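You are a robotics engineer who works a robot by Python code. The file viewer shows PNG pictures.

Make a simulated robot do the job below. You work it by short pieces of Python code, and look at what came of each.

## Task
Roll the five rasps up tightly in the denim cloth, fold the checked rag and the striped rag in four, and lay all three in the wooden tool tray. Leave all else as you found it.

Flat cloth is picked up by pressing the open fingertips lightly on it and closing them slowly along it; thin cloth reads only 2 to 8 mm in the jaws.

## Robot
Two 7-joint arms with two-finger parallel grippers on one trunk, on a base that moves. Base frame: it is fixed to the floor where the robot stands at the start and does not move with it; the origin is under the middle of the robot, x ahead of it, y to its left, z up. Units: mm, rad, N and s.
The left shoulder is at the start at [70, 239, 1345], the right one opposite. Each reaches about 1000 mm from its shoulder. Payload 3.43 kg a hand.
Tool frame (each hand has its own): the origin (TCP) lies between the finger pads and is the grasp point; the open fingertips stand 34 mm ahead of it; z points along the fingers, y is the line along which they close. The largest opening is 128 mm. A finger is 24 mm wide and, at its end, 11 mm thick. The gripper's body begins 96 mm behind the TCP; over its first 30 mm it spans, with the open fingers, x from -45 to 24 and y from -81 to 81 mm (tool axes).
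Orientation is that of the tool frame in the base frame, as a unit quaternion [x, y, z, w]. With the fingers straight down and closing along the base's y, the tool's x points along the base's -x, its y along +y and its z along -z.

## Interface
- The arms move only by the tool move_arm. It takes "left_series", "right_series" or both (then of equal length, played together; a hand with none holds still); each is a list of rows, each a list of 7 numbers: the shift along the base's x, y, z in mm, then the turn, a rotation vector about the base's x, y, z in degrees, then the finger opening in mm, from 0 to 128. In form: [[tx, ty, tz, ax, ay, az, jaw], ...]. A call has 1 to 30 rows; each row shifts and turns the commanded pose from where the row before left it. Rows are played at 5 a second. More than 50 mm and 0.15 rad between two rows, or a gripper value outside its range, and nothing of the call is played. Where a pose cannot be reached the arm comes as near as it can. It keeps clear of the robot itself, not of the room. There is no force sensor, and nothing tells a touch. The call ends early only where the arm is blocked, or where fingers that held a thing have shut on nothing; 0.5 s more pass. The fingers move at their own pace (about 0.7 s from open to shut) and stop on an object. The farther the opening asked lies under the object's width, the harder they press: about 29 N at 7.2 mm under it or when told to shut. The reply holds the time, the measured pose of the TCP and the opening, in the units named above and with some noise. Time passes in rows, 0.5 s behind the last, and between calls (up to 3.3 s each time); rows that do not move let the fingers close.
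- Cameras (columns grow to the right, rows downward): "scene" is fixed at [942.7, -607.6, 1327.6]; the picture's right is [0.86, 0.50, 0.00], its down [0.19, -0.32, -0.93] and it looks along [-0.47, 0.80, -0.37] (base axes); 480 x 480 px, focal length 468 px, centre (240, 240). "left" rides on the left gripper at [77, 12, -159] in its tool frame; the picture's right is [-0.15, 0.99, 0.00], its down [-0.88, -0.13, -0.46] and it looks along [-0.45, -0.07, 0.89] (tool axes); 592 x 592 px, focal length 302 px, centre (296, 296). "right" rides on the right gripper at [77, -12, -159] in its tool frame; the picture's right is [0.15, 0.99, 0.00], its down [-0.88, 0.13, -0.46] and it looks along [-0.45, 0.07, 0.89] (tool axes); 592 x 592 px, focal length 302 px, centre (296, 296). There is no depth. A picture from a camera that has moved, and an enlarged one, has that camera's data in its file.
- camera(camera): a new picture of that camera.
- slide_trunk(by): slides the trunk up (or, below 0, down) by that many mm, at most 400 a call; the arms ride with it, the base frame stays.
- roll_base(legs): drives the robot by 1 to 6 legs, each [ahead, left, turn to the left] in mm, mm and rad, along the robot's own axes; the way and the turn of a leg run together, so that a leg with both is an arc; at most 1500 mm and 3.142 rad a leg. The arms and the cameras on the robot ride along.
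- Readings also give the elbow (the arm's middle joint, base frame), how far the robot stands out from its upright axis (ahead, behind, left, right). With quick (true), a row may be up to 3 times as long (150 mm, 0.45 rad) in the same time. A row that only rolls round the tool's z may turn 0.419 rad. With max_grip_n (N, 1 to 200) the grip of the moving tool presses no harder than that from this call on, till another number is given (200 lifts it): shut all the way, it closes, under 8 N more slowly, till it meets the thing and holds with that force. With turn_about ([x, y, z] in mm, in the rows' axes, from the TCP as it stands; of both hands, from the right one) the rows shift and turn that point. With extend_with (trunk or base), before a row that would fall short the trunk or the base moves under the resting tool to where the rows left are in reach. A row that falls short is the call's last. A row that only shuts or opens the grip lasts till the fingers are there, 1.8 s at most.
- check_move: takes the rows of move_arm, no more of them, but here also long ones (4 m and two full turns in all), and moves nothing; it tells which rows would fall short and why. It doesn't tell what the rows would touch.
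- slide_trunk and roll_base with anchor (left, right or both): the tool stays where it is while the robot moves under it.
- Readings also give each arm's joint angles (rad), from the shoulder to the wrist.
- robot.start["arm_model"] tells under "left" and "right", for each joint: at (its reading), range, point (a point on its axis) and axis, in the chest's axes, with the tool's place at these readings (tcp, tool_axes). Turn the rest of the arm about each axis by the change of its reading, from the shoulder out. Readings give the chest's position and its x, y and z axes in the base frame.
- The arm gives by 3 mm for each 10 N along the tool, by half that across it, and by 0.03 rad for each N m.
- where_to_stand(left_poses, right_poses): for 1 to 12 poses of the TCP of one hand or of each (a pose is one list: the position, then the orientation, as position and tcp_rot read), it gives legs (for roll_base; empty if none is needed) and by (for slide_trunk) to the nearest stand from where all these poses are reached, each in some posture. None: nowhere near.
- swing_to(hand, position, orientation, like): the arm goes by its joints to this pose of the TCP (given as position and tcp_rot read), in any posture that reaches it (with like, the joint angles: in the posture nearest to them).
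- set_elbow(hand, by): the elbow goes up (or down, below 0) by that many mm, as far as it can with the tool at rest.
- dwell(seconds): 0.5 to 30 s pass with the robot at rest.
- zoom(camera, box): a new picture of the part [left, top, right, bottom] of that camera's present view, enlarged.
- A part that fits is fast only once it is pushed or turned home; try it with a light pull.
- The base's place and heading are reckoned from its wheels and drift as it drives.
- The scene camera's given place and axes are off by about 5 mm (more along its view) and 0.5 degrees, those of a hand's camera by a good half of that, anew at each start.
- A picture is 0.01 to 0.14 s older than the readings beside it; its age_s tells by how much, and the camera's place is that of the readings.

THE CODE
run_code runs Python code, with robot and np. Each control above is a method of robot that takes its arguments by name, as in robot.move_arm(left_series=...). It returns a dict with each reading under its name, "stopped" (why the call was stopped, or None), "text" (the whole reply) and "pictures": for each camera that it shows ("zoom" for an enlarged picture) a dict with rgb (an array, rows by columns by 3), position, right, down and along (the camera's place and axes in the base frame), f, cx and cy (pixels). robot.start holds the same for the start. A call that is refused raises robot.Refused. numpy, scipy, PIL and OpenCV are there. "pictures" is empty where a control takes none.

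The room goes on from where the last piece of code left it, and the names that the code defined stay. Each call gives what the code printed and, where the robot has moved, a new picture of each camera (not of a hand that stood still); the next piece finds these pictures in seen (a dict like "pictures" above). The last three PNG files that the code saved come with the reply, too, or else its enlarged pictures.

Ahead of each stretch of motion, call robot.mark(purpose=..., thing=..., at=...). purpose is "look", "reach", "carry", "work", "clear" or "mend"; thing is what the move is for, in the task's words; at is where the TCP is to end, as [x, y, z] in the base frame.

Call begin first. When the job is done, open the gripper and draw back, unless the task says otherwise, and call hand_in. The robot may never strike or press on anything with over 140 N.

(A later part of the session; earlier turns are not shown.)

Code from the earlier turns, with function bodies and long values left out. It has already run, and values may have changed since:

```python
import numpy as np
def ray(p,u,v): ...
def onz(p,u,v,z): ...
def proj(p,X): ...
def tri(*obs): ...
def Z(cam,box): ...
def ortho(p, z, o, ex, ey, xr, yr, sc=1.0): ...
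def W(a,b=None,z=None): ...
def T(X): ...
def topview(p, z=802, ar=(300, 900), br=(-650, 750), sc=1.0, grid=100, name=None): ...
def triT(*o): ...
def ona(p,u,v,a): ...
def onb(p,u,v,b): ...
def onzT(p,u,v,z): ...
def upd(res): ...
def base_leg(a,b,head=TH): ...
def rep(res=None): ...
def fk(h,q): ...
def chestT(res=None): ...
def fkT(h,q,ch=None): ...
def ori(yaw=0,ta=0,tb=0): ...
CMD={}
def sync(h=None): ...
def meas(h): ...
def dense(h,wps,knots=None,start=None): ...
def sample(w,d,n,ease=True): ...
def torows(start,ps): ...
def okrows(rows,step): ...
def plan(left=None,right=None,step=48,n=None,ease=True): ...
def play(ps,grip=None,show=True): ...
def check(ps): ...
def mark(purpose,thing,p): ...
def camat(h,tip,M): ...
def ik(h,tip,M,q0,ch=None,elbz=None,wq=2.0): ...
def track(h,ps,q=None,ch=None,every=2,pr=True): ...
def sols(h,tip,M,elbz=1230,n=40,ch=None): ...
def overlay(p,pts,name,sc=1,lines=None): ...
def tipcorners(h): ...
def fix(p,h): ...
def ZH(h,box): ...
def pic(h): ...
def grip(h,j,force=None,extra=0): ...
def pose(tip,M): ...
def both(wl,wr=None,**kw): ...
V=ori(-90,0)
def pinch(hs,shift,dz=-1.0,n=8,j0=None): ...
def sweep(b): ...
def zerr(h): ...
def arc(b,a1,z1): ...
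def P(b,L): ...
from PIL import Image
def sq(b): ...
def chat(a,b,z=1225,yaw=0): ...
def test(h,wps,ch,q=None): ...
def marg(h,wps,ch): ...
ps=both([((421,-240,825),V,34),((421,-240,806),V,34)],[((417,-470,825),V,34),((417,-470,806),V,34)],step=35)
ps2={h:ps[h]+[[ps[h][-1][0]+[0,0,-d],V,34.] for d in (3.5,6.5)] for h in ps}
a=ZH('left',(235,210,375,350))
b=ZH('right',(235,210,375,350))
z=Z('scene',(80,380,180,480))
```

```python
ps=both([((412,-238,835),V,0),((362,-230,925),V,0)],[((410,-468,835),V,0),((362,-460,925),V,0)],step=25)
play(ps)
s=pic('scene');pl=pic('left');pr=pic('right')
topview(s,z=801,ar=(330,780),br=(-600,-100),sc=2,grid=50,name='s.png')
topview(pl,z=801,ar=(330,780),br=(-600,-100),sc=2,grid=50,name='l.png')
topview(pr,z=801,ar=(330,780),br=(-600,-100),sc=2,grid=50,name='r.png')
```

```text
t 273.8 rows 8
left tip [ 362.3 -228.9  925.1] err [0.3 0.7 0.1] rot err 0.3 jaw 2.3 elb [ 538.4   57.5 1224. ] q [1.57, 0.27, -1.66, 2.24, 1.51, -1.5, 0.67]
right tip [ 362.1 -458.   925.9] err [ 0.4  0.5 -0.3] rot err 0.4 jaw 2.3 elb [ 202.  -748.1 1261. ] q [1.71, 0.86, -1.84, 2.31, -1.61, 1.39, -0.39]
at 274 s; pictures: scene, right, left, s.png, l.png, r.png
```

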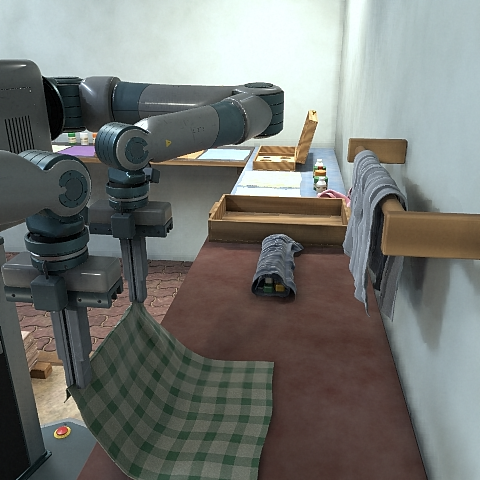

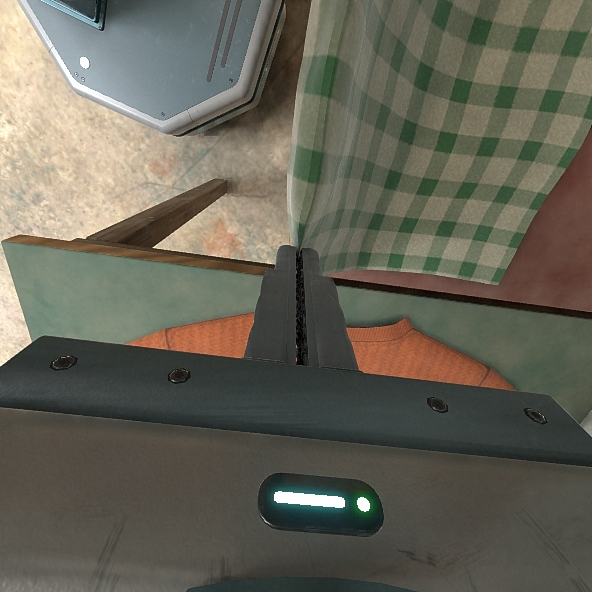

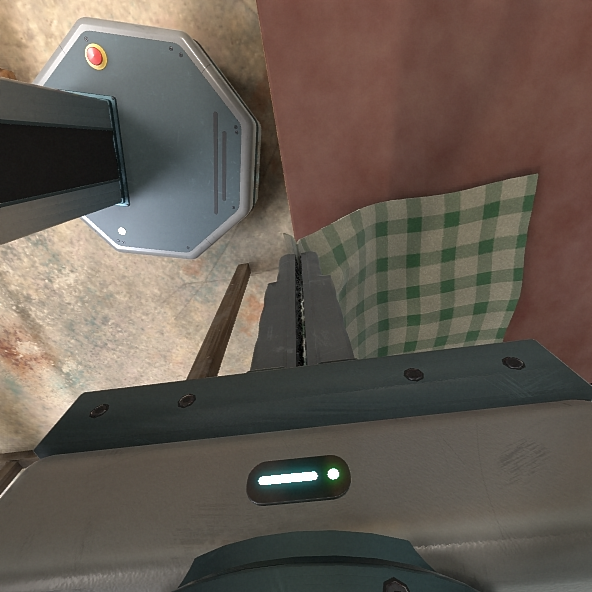

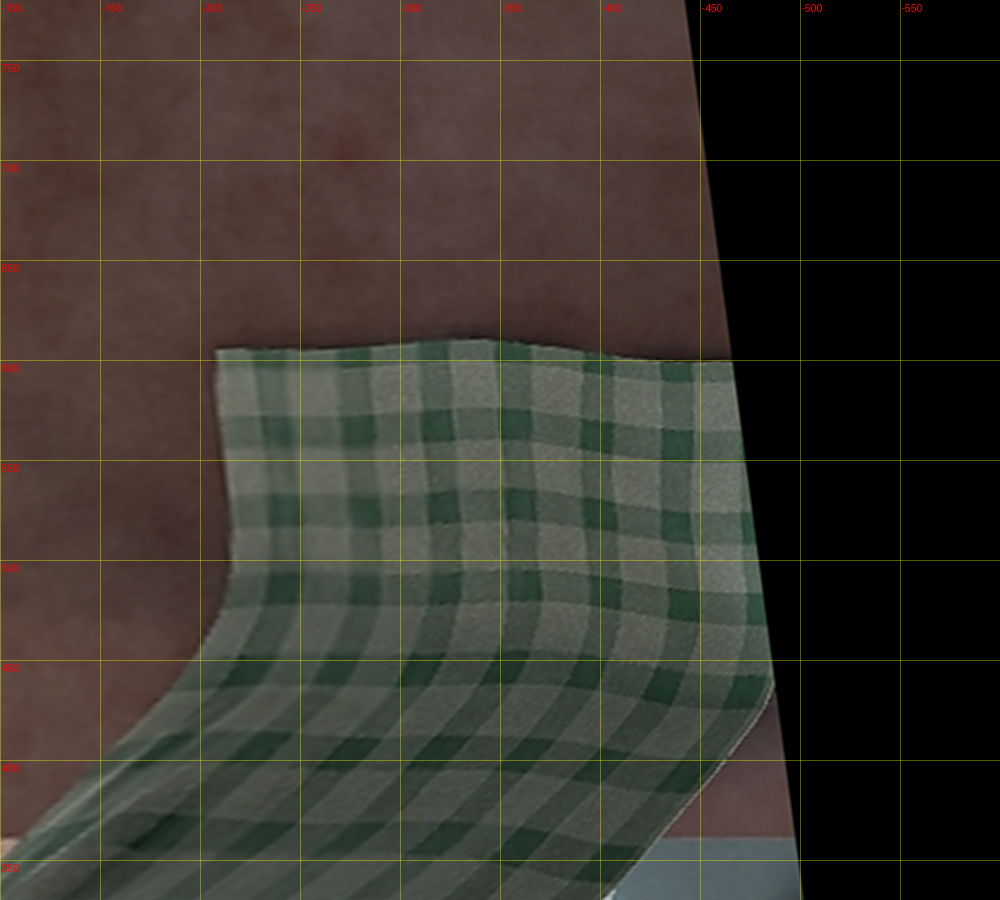

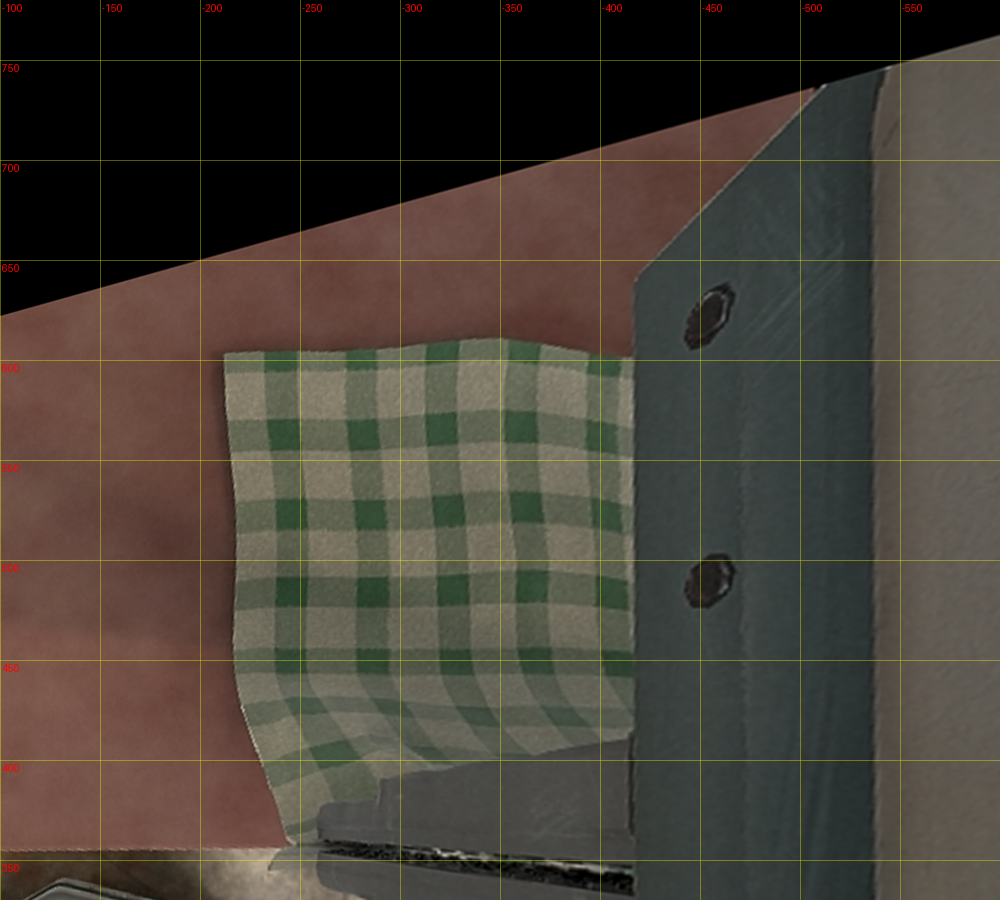

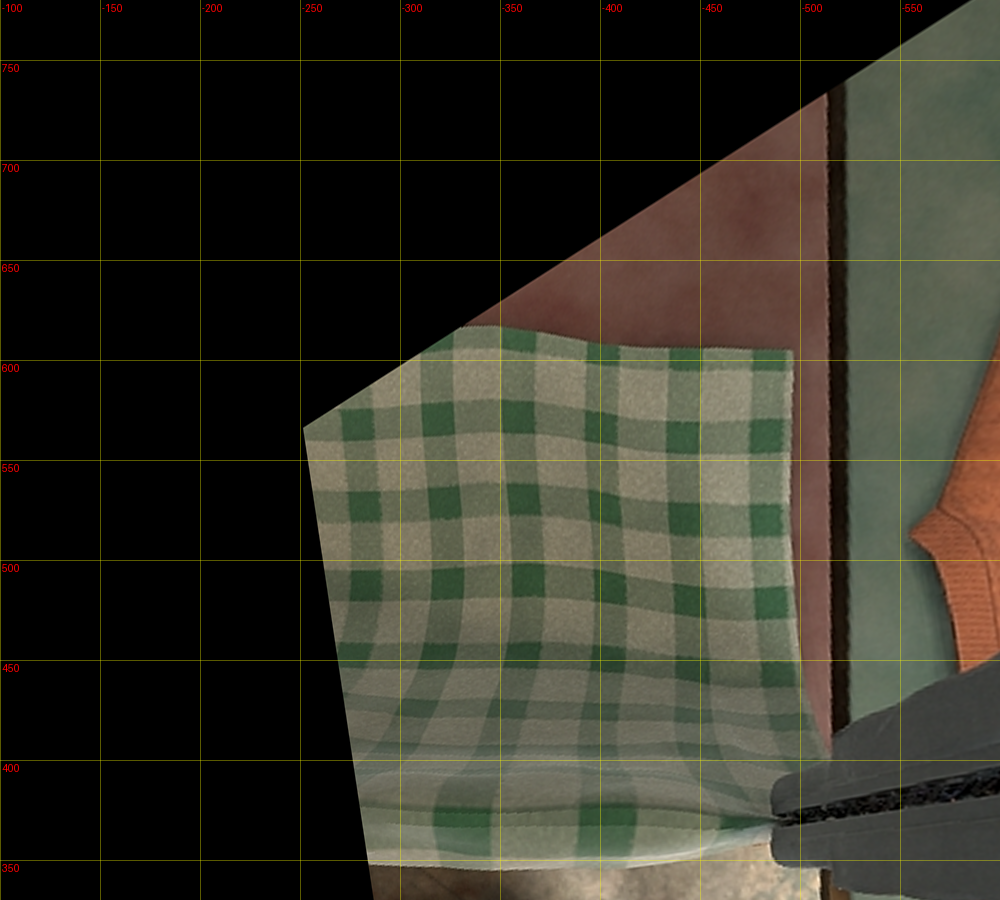

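```python
def arc(b0,b1): return [((425,b0+(b1-b0)*.4,922),V,0),((485,b0+(b1-b0)*.8,902),ori(-90,-4),0),((535,b1,858),ori(-90,-8),0),((558,b1,818),ori(-90,-10),0)]
ps=both(arc(-230,-239),arc(-460,-469),step=28)
play(ps)
s=pic('scene');pl=pic('left');pr=pic('right')
z=Z('scene',(120,320,300,480));Image.fromarray(z['rgb']).resize((900,900),Image.LANCZOS).save('s.png')
a=ZH('left',(180,150,420,390));b=ZH('right',(180,150,420,390))
Image.fromarray(np.hstack([a['rgb'],b['rgb']])).save('a.png')
```

```text
t 276.7 rows 12
left tip [ 558.3 -237.2  818. ] err [0.3 1.4 0. ] rot err 0.3 jaw 2.3 elb [ 533.9   90.8 1153. ] q [1.4, 0.34, -1.69, 1.53, 1.59, -1.4, -0.13]
right tip [ 558.3 -466.   819.5] err [0.6 1.5 0.3] rot err 0.2 jaw 2.3 elb [ 328. -638. 1193.] q [1.51, 0.47, -1.85, 1.39, -1.47, 1.39, -0.92]
at 277 s; pictures: scene, right, left, s.png, a.png
```

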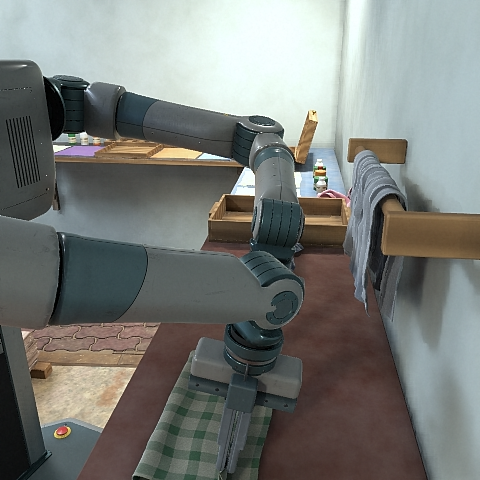

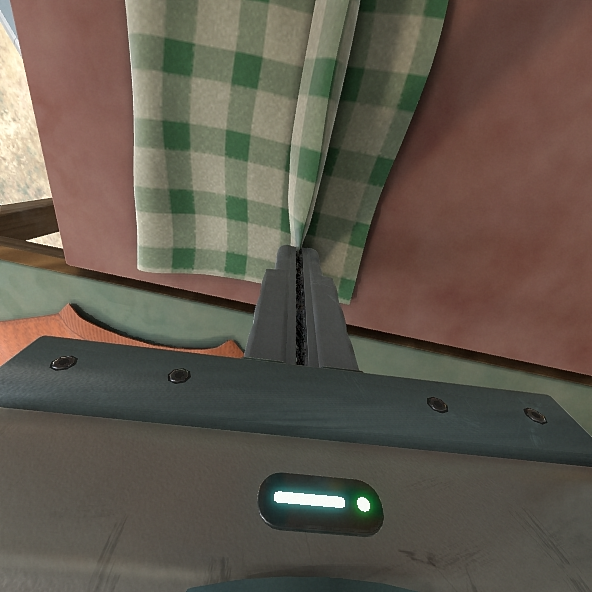

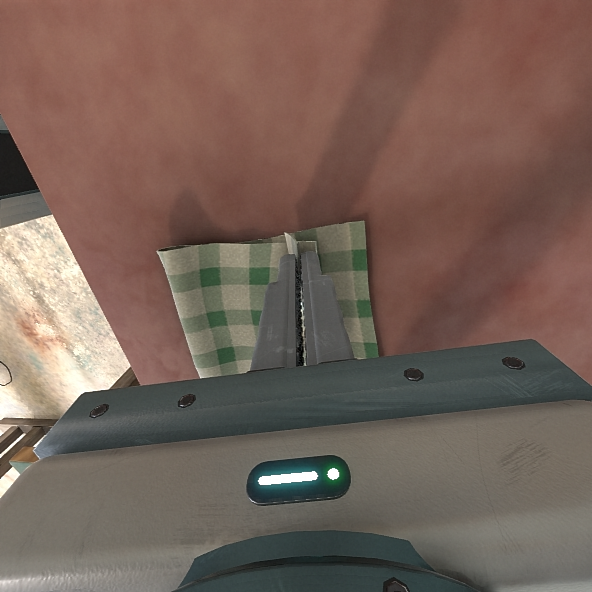

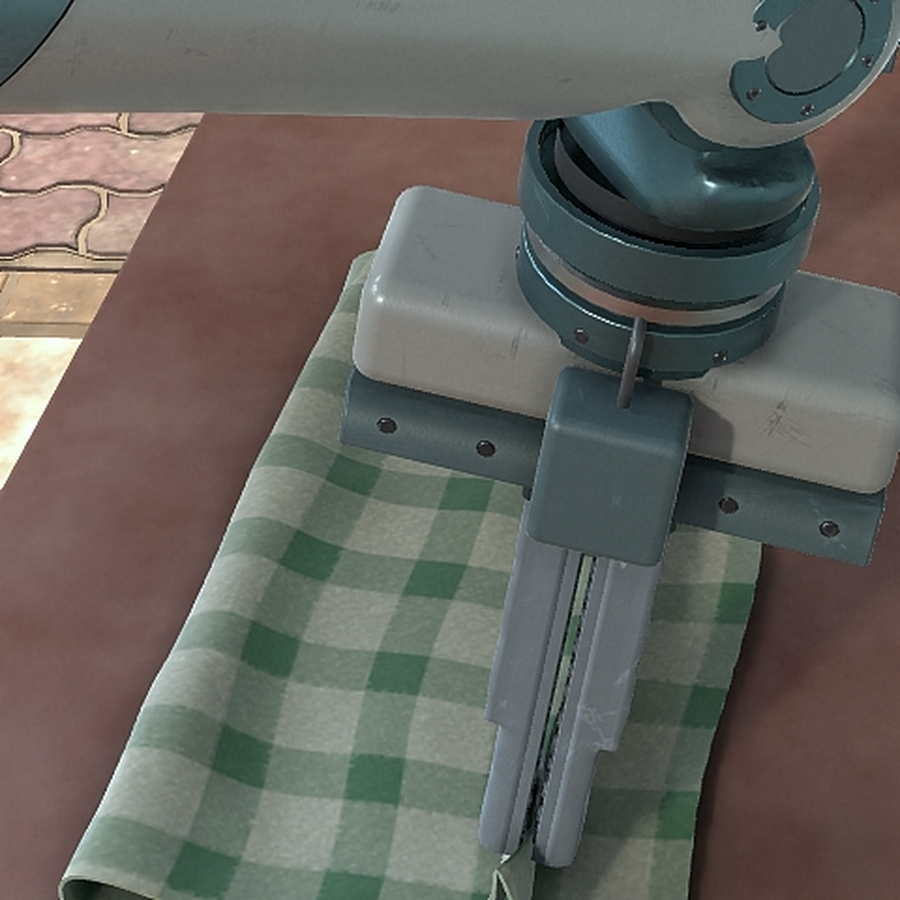

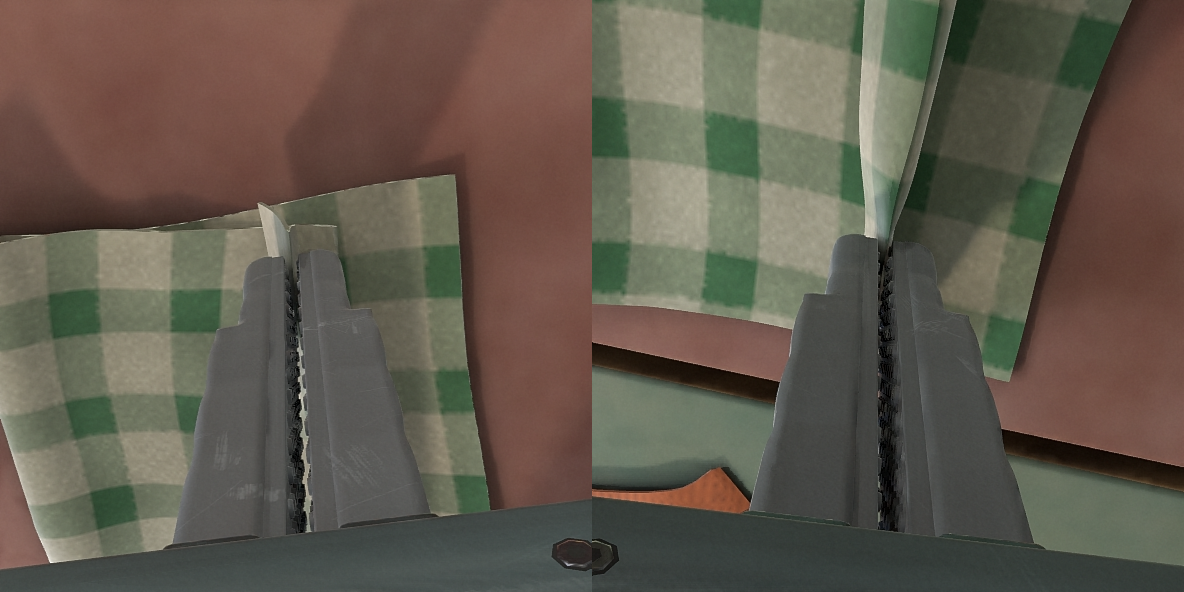

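```python
topview(pl,z=803,ar=(400,650),br=(-350,-170),sc=4,grid=20,name='l.png')
topview(pr,z=803,ar=(400,650),br=(-530,-330),sc=4,grid=20,name='r.png')
z=Z('scene',(180,420,260,480));Image.fromarray(z['rgb']).resize((900,900),Image.LANCZOS).save('s.png')
```

```text
at 277 s; pictures: l.png, r.png, s.png
```

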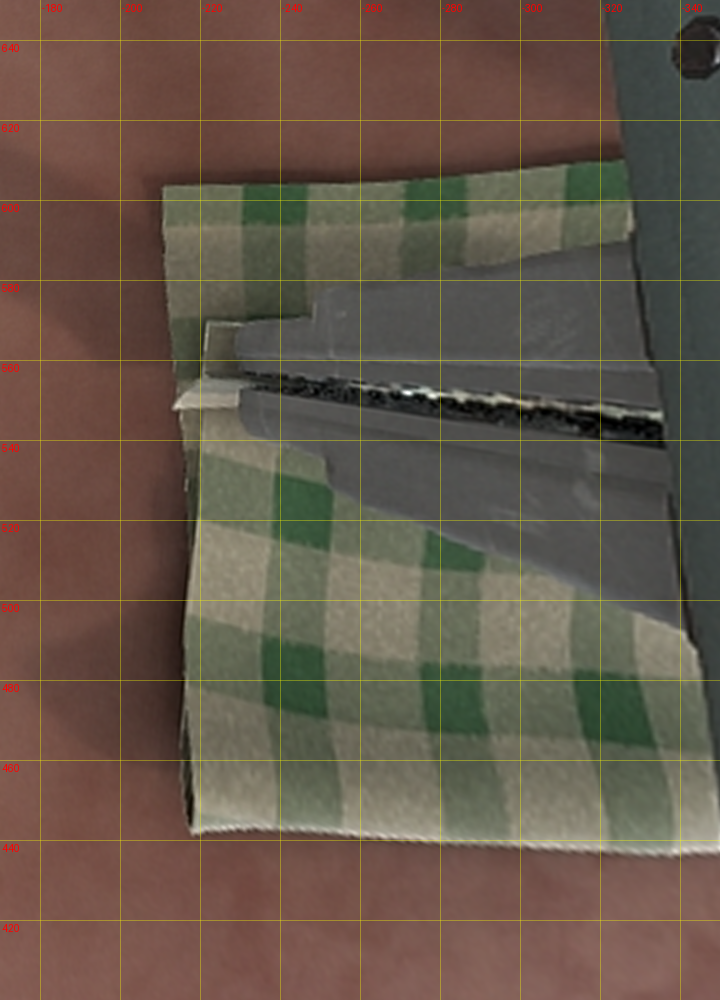

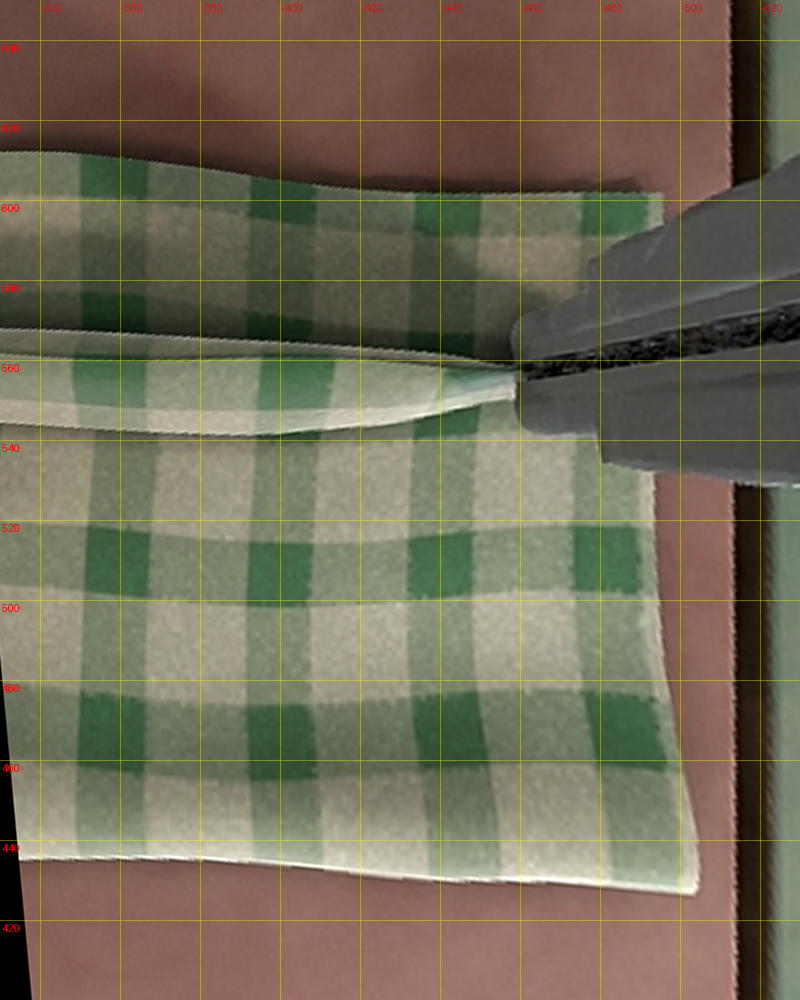

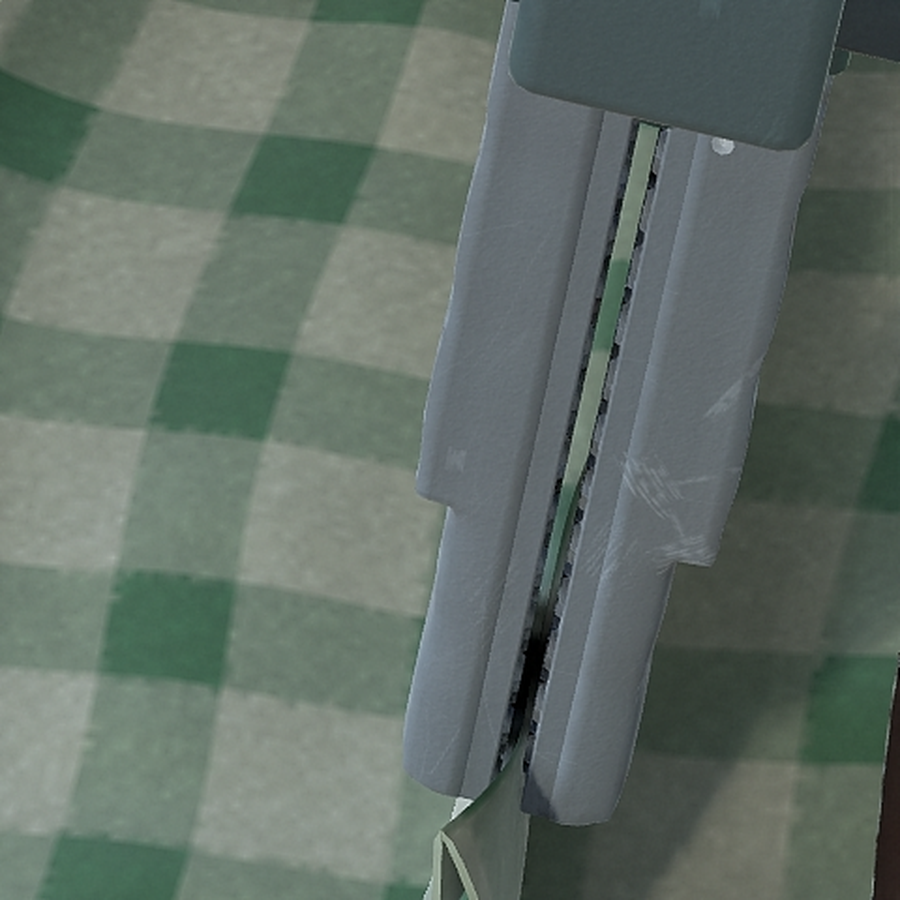

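```python
M10=ori(-90,-10)
ps=both([((544,-236,820),M10,0)],[((548,-467,820),M10,0)],n=3)
play(ps)
pl=pic('left');pr=pic('right')
topview(pl,z=805,ar=(400,650),br=(-350,-170),sc=4,grid=20,name='l.png')
topview(pr,z=805,ar=(400,650),br=(-530,-330),sc=4,grid=20,name='r.png')
```

```text
t 277.7 rows 3
left tip [ 544.7 -234.2  819.4] err [ 0.7  1.4 -0.6] rot err 0.3 jaw 2.3 elb [ 533.    96.6 1153. ] q [1.4, 0.35, -1.69, 1.58, 1.58, -1.4, -0.09]
right tip [ 548.3 -463.6  821.1] err [ 0.6  1.9 -0.1] rot err 0.1 jaw 2.3 elb [ 325.1 -642.3 1194. ] q [1.51, 0.48, -1.85, 1.43, -1.47, 1.39, -0.9]
at 278 s; pictures: scene, right, left, l.png, r.png
```

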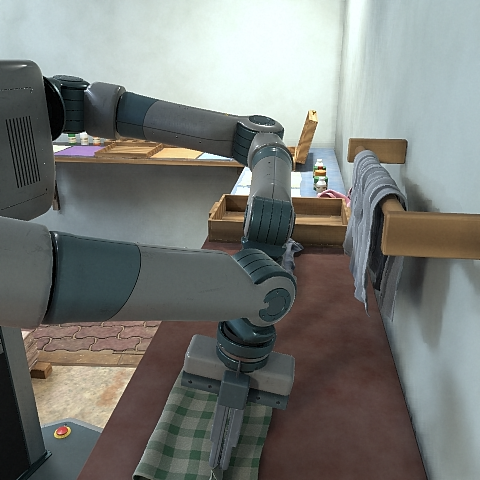

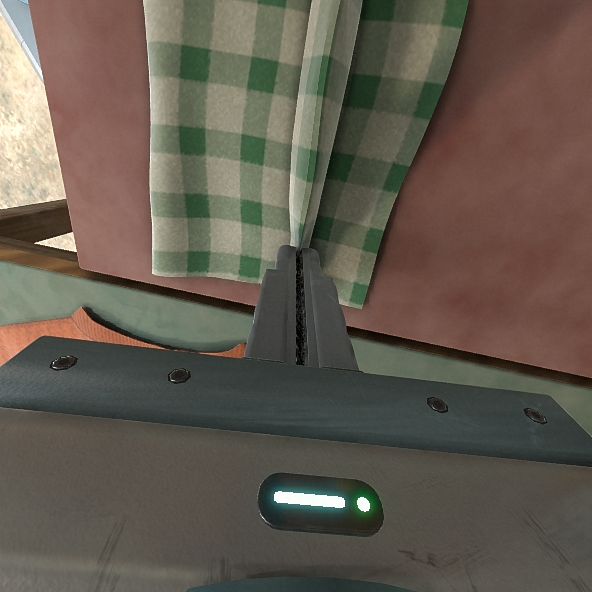

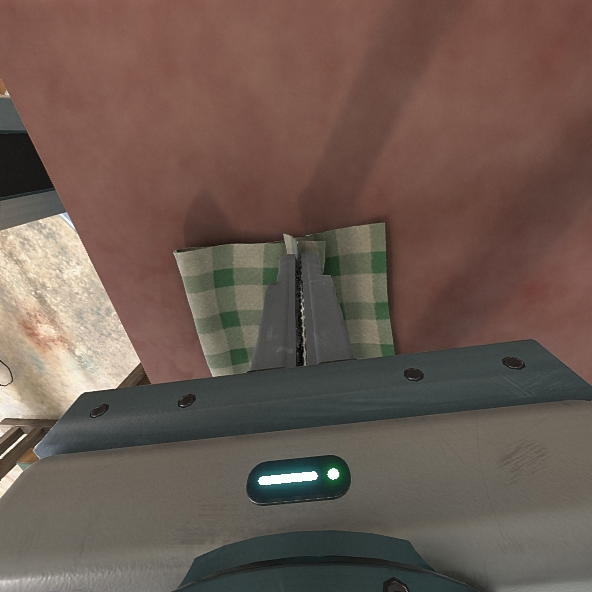

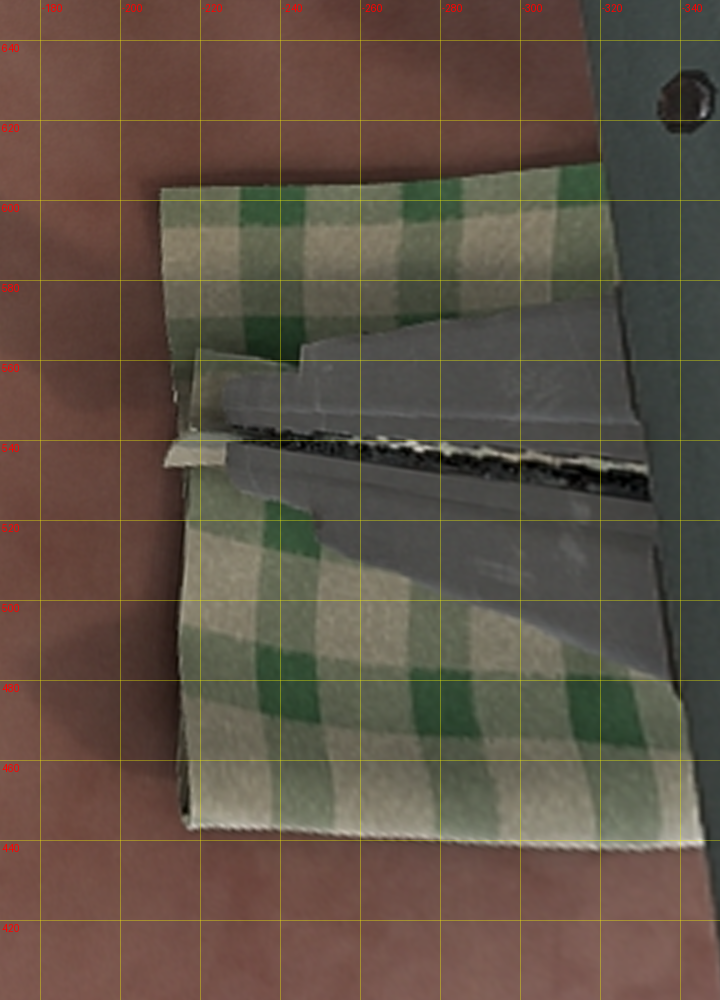

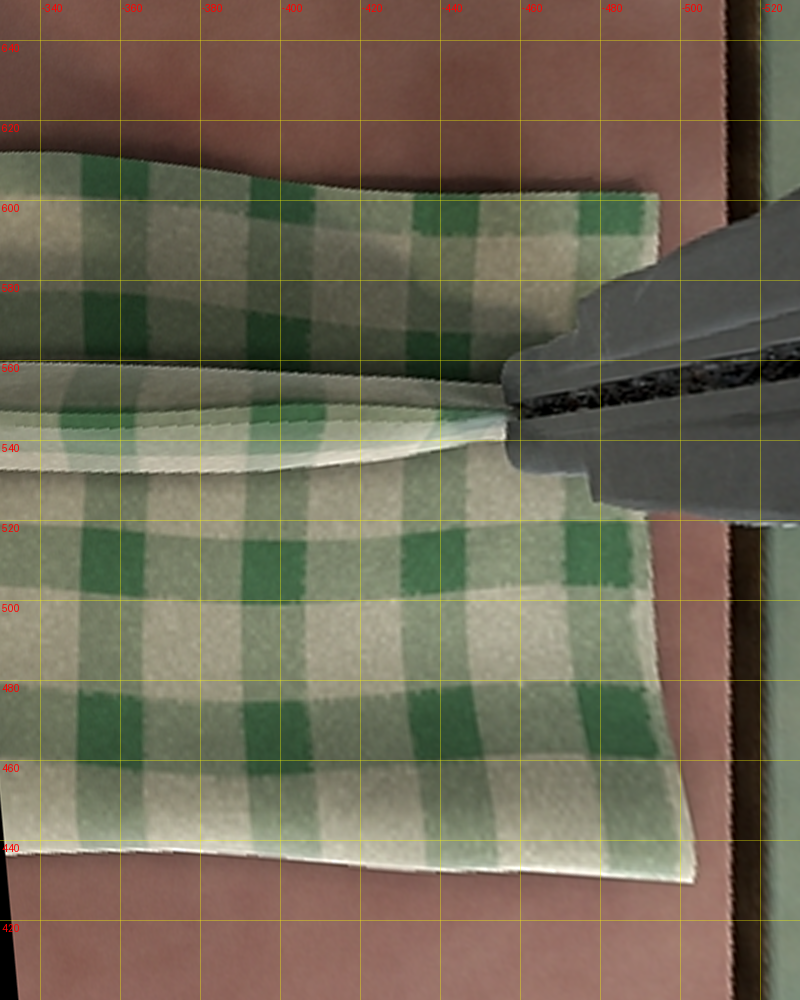

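```python
mark('mend','checked rag',(540,-461,824))
def arc(b): return [((512,b,872),ori(-90,-6),0),((462,b,918),V,0),((418,b,922),V,0)]
play(both(arc(-231),arc(-461),step=35),show=False)
def arc(b): return [((462,b,900),ori(-90,-4),0),((508,b,860),ori(-90,-8),0),((540,b,824),ori(-90,-10),0)]
play(both(arc(-231),arc(-461),step=25))
pl=pic('left');pr=pic('right')
topview(pl,z=805,ar=(400,650),br=(-350,-170),sc=4,grid=20,name='l.png')
topview(pr,z=805,ar=(400,650),br=(-530,-330),sc=4,grid=20,name='r.png')
```

```text
t 282.2 rows 9
left tip [ 540.4 -229.3  824.1] err [0.4 1.3 0.1] rot err 0.4 jaw 2.3 elb [ 534.   101.6 1157. ] q [1.41, 0.36, -1.7, 1.61, 1.58, -1.41, -0.07]
right tip [ 540.3 -457.4  825.5] err [0.6 2.1 0.3] rot err 0.4 jaw 2.3 elb [ 322.3 -646.5 1202. ] q [1.53, 0.49, -1.87, 1.48, -1.46, 1.37, -0.86]
at 282 s; pictures: scene, right, left, l.png, r.png
```

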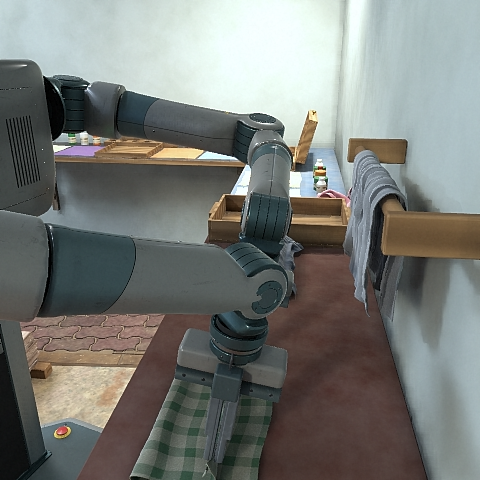

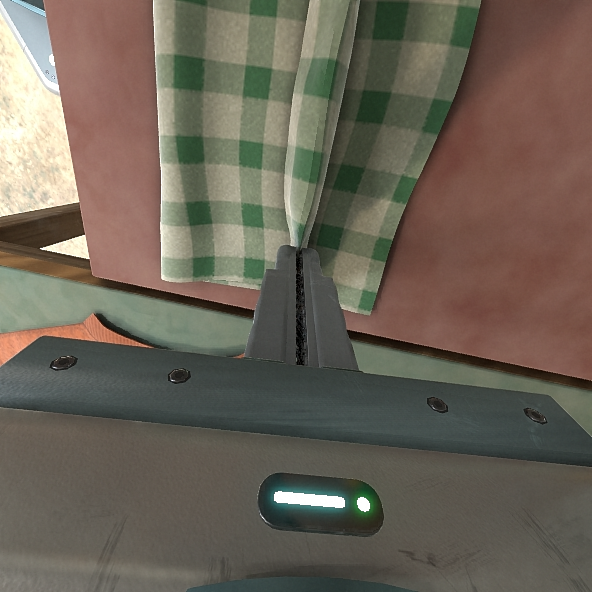

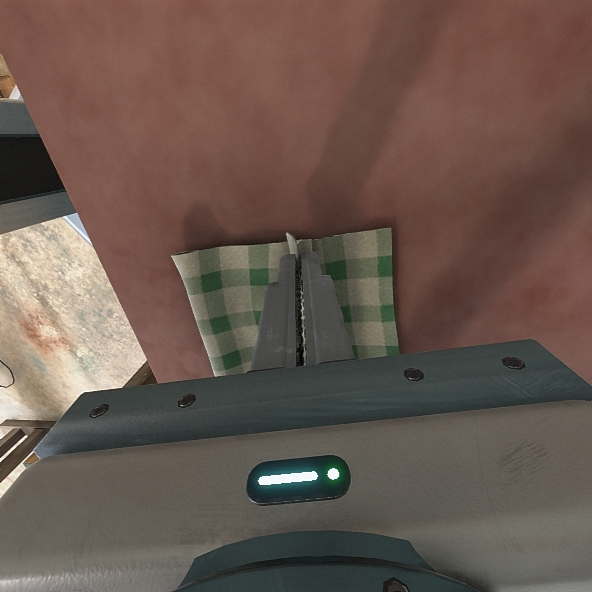

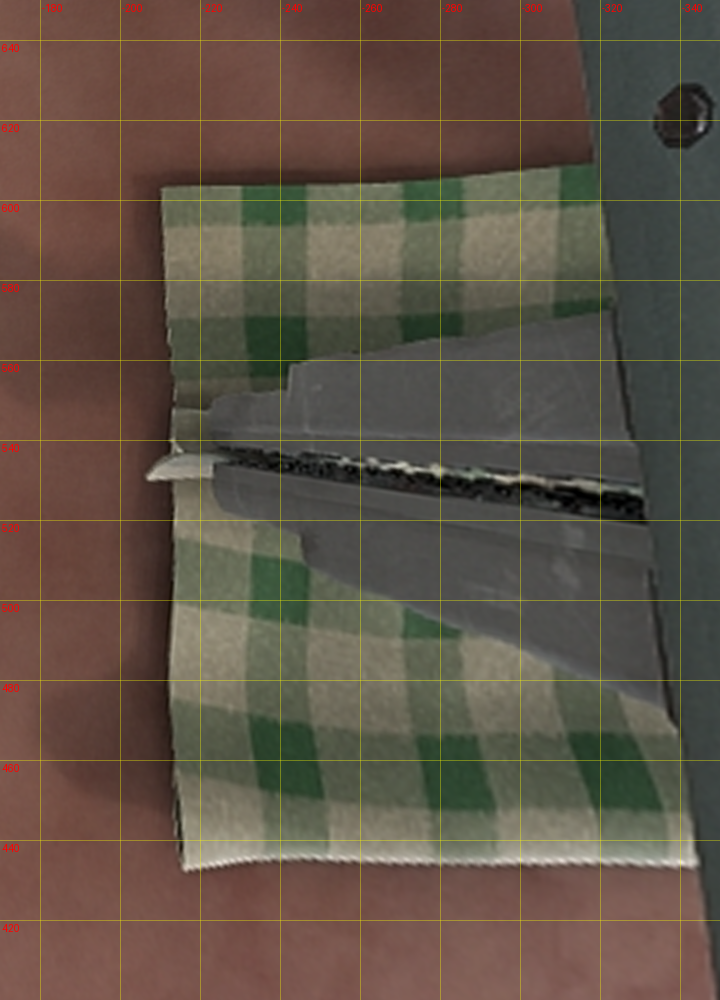

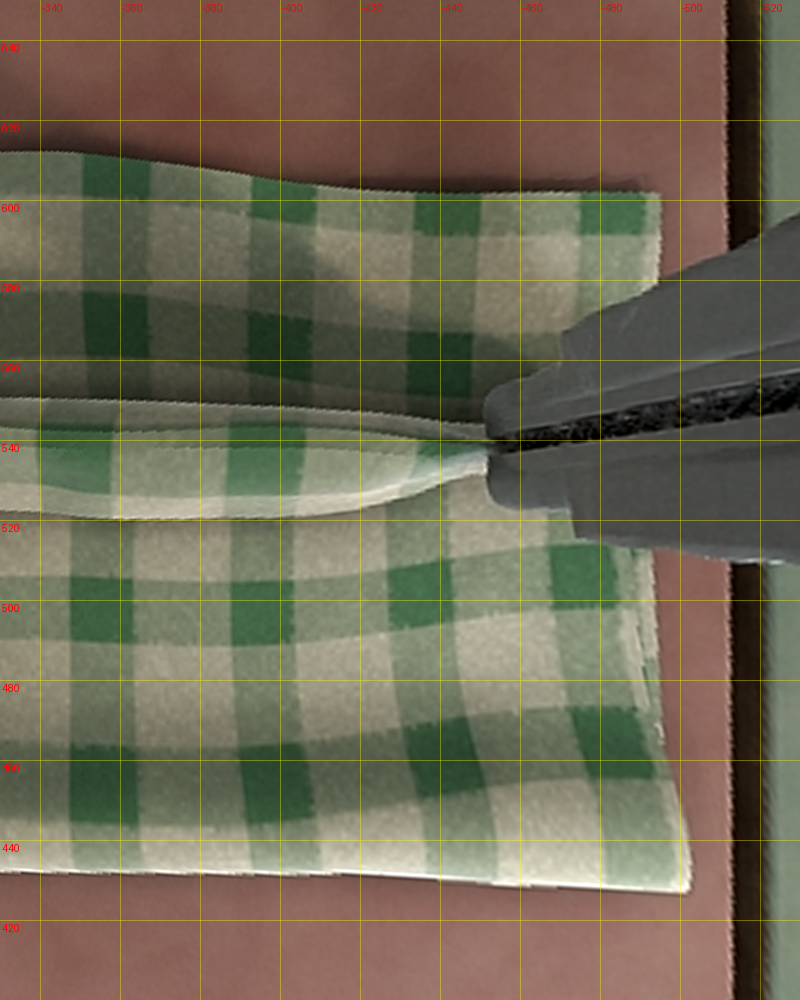

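```python
mark('clear','checked rag',(585,-461,850))
def arc(b): return [((553,b,822),M10,28),((578,b,824),M10,34),((590,b,850),ori(-90,-5),34)]
play(both(arc(-231),arc(-461),step=14))
pl=pic('left');pr=pic('right')
topview(pl,z=805,ar=(400,650),br=(-350,-170),sc=4,grid=20,name='l.png')
topview(pr,z=805,ar=(400,650),br=(-530,-330),sc=4,grid=20,name='r.png')
```

```text
t 284.5 rows 8
left tip [ 590.3 -229.1  849.6] err [ 0.3  1.5 -0.4] rot err 0.3 jaw 34.6 elb [ 537.4   99.1 1179. ] q [1.46, 0.36, -1.69, 1.54, 1.56, -1.42, -0.13]
right tip [ 590.1 -457.7  851. ] err [ 0.4  1.8 -0.2] rot err 0.1 jaw 34.6 elb [ 333.5 -632.7 1213. ] q [1.56, 0.45, -1.84, 1.38, -1.48, 1.36, -0.91]
at 284 s; pictures: scene, right, left, l.png, r.png
```

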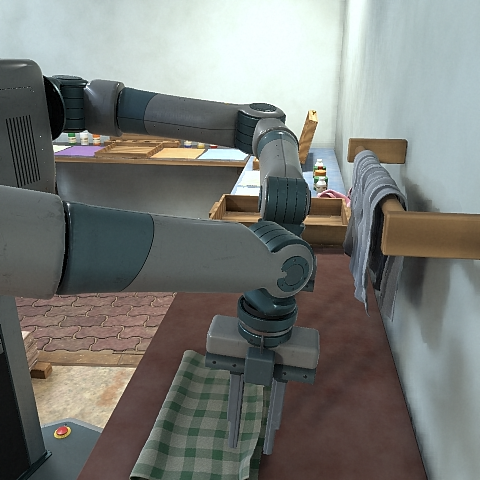

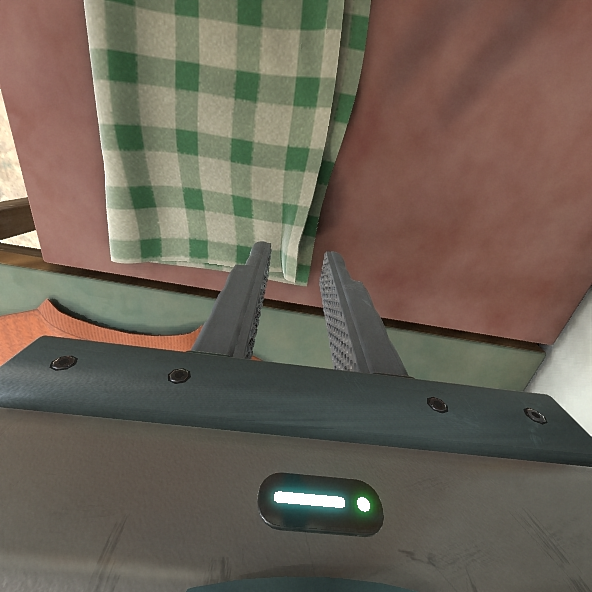

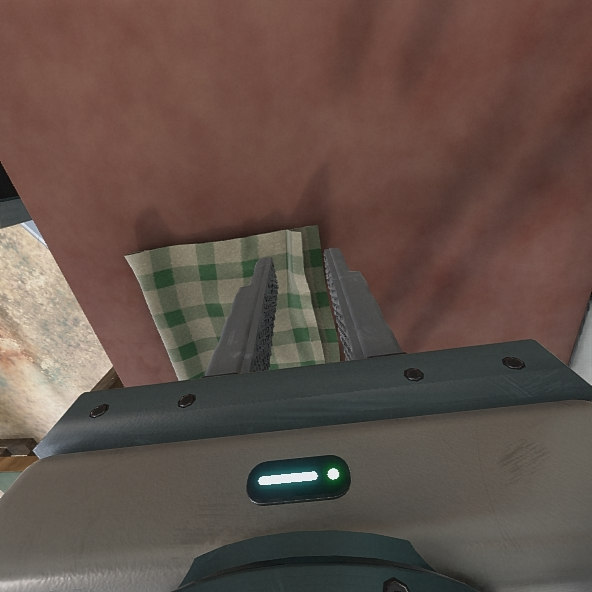

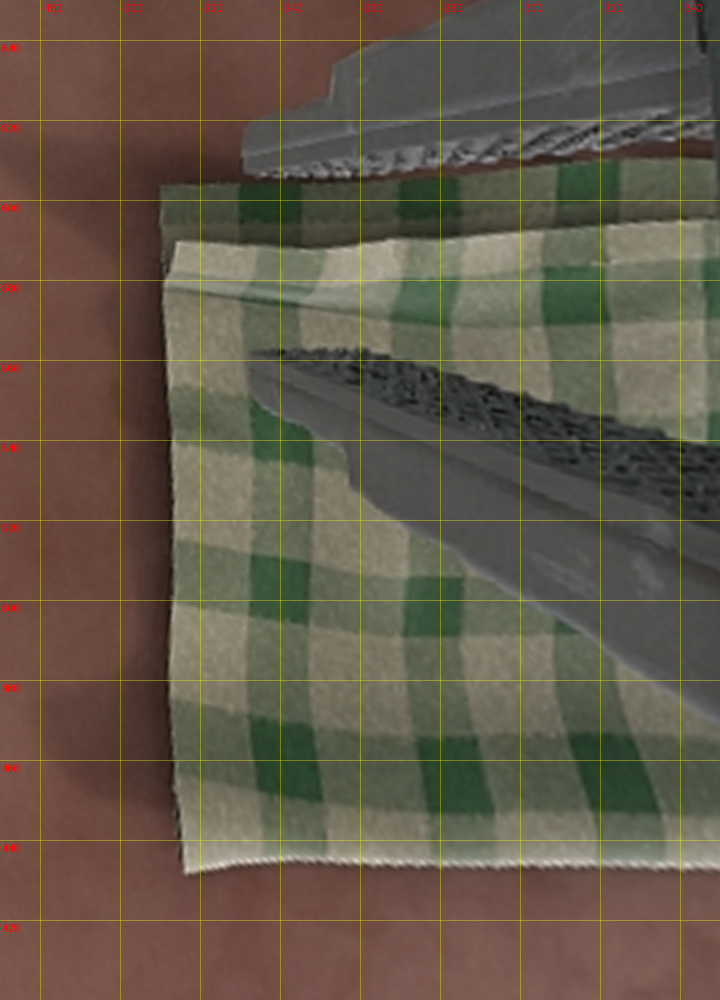

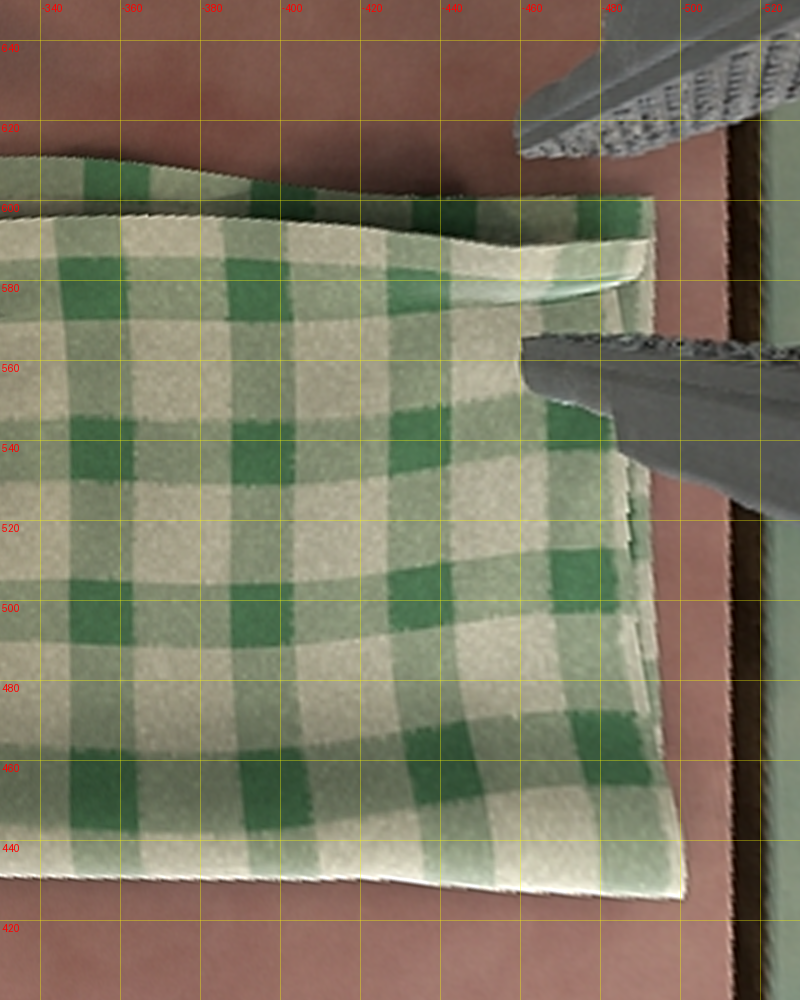

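```python
from scipy.spatial import cKDTree
def boxpts(x,y,z,d=10):
    g=[np.linspace(a,b,max(2,int(abs(b-a)/d)+1)) for a,b in (x,y,z)]
    P_=np.stack(np.meshgrid(*g),-1).reshape(-1,3);return P_
def handpts(h,j):
    sg=1 if h=='left' else -1
    L=[boxpts((-12,12),(j/2,j/2+12),(-130,0)),boxpts((-12,12),(-j/2-12,-j/2),(-130,0)),
       boxpts((-26,26),(-max(66,j/2+17),max(66,j/2+17)),(-186,-130)),boxpts((-46,-20),(-16,16),(-175,-130)),
       boxpts((20,108),(12*sg-28,12*sg+28),(-225,-172))]
    t=np.linspace(0,2*np.pi,28);
    for z in np.arange(-320,-185,12): L.append(np.c_[52*np.cos(t),52*np.sin(t),np.full_like(t,z)])
    return np.vstack(L)
def hp(h,w): return w[0]+handpts(h,w[2])@w[1].T
def gap(ps):
    n=len(next(iter(ps.values())));out=[]
    for i in range(n):
        A=hp('left',ps['left'][i] if 'left' in ps else CMD['left']);B=hp('right',ps['right'][i] if 'right' in ps else CMD['right'])
        out.append(int(cKDTree(A).query(B)[0].min()))
    return out
MN=ori(0,6);MF=ori(-180,-4)
wl=[((500,-215,868),ori(-55,3),36),((452,-235,850),ori(-10,6),36),((452,-240,835),MN,36),((452,-240,822),MN,36)]
wr=[((590,-430,868),ori(-125,-4),36),((578,-300,862),ori(-170,-4),36),((568,-243,840),MF,36),((568,-238,822),MF,36)]
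ps=both(wl,wr,step=40);print(gap(ps));check(ps)
print('max a',max(hp('right',w)[:,0].max() for w in ps['right']))
```

```text
[70, 70, 72, 81, 95, 112, 118, 113, 108, 95, 79, 69, 65, 62, 48, 45, 45]
17 rows: every row is in reach
max a 704.4024636021534
at 284 s; pictures: scene
```

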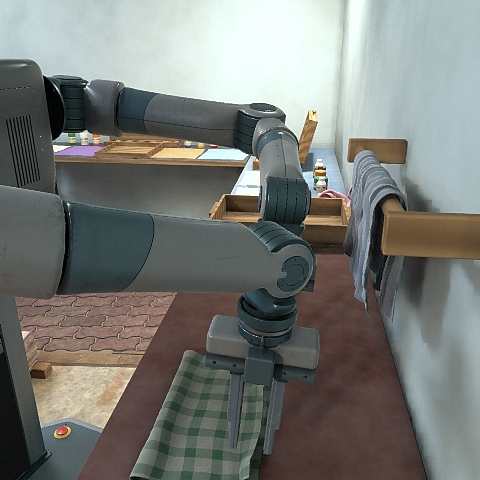

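```python
mark('reach','checked rag',(568,-238,803))
MF=ori(-180,-3)
wr=[((580,-430,868),ori(-125,-2),36),((572,-300,862),ori(-170,-3),36),((568,-243,840),MF,36),((568,-238,822),MF,36)]
ps=both(wl,wr,step=40);play(ps)
pl=pic('left');pr=pic('right')
topview(pl,z=805,ar=(400,650),br=(-350,-170),sc=4,grid=20,name='l.png')
topview(pr,z=805,ar=(400,650),br=(-350,-170),sc=4,grid=20,name='r.png')
z=Z('scene',(170,280,290,400));Image.fromarray(z['rgb']).resize((900,900),Image.LANCZOS).save('s.png')
```

```text
t 289.1 rows 17
left tip [ 451.8 -239.   822. ] err [-0.2  0.6 -0. ] rot err 0.2 jaw 34.6 elb [ 527.4   80.5 1128. ] q [1.34, 0.31, -1.7, 2.02, 1.18, -1.54, 2.0]
right tip [ 567.6 -235.5  823.4] err [-0.1  1.   0.2] rot err 0.3 jaw 34.6 elb [ 399.2 -500.9 1203. ] q [1.53, 0.11, -1.89, 1.44, -1.52, 1.27, 1.06]
at 289 s; pictures: scene, right, left, l.png, r.png, s.png
```

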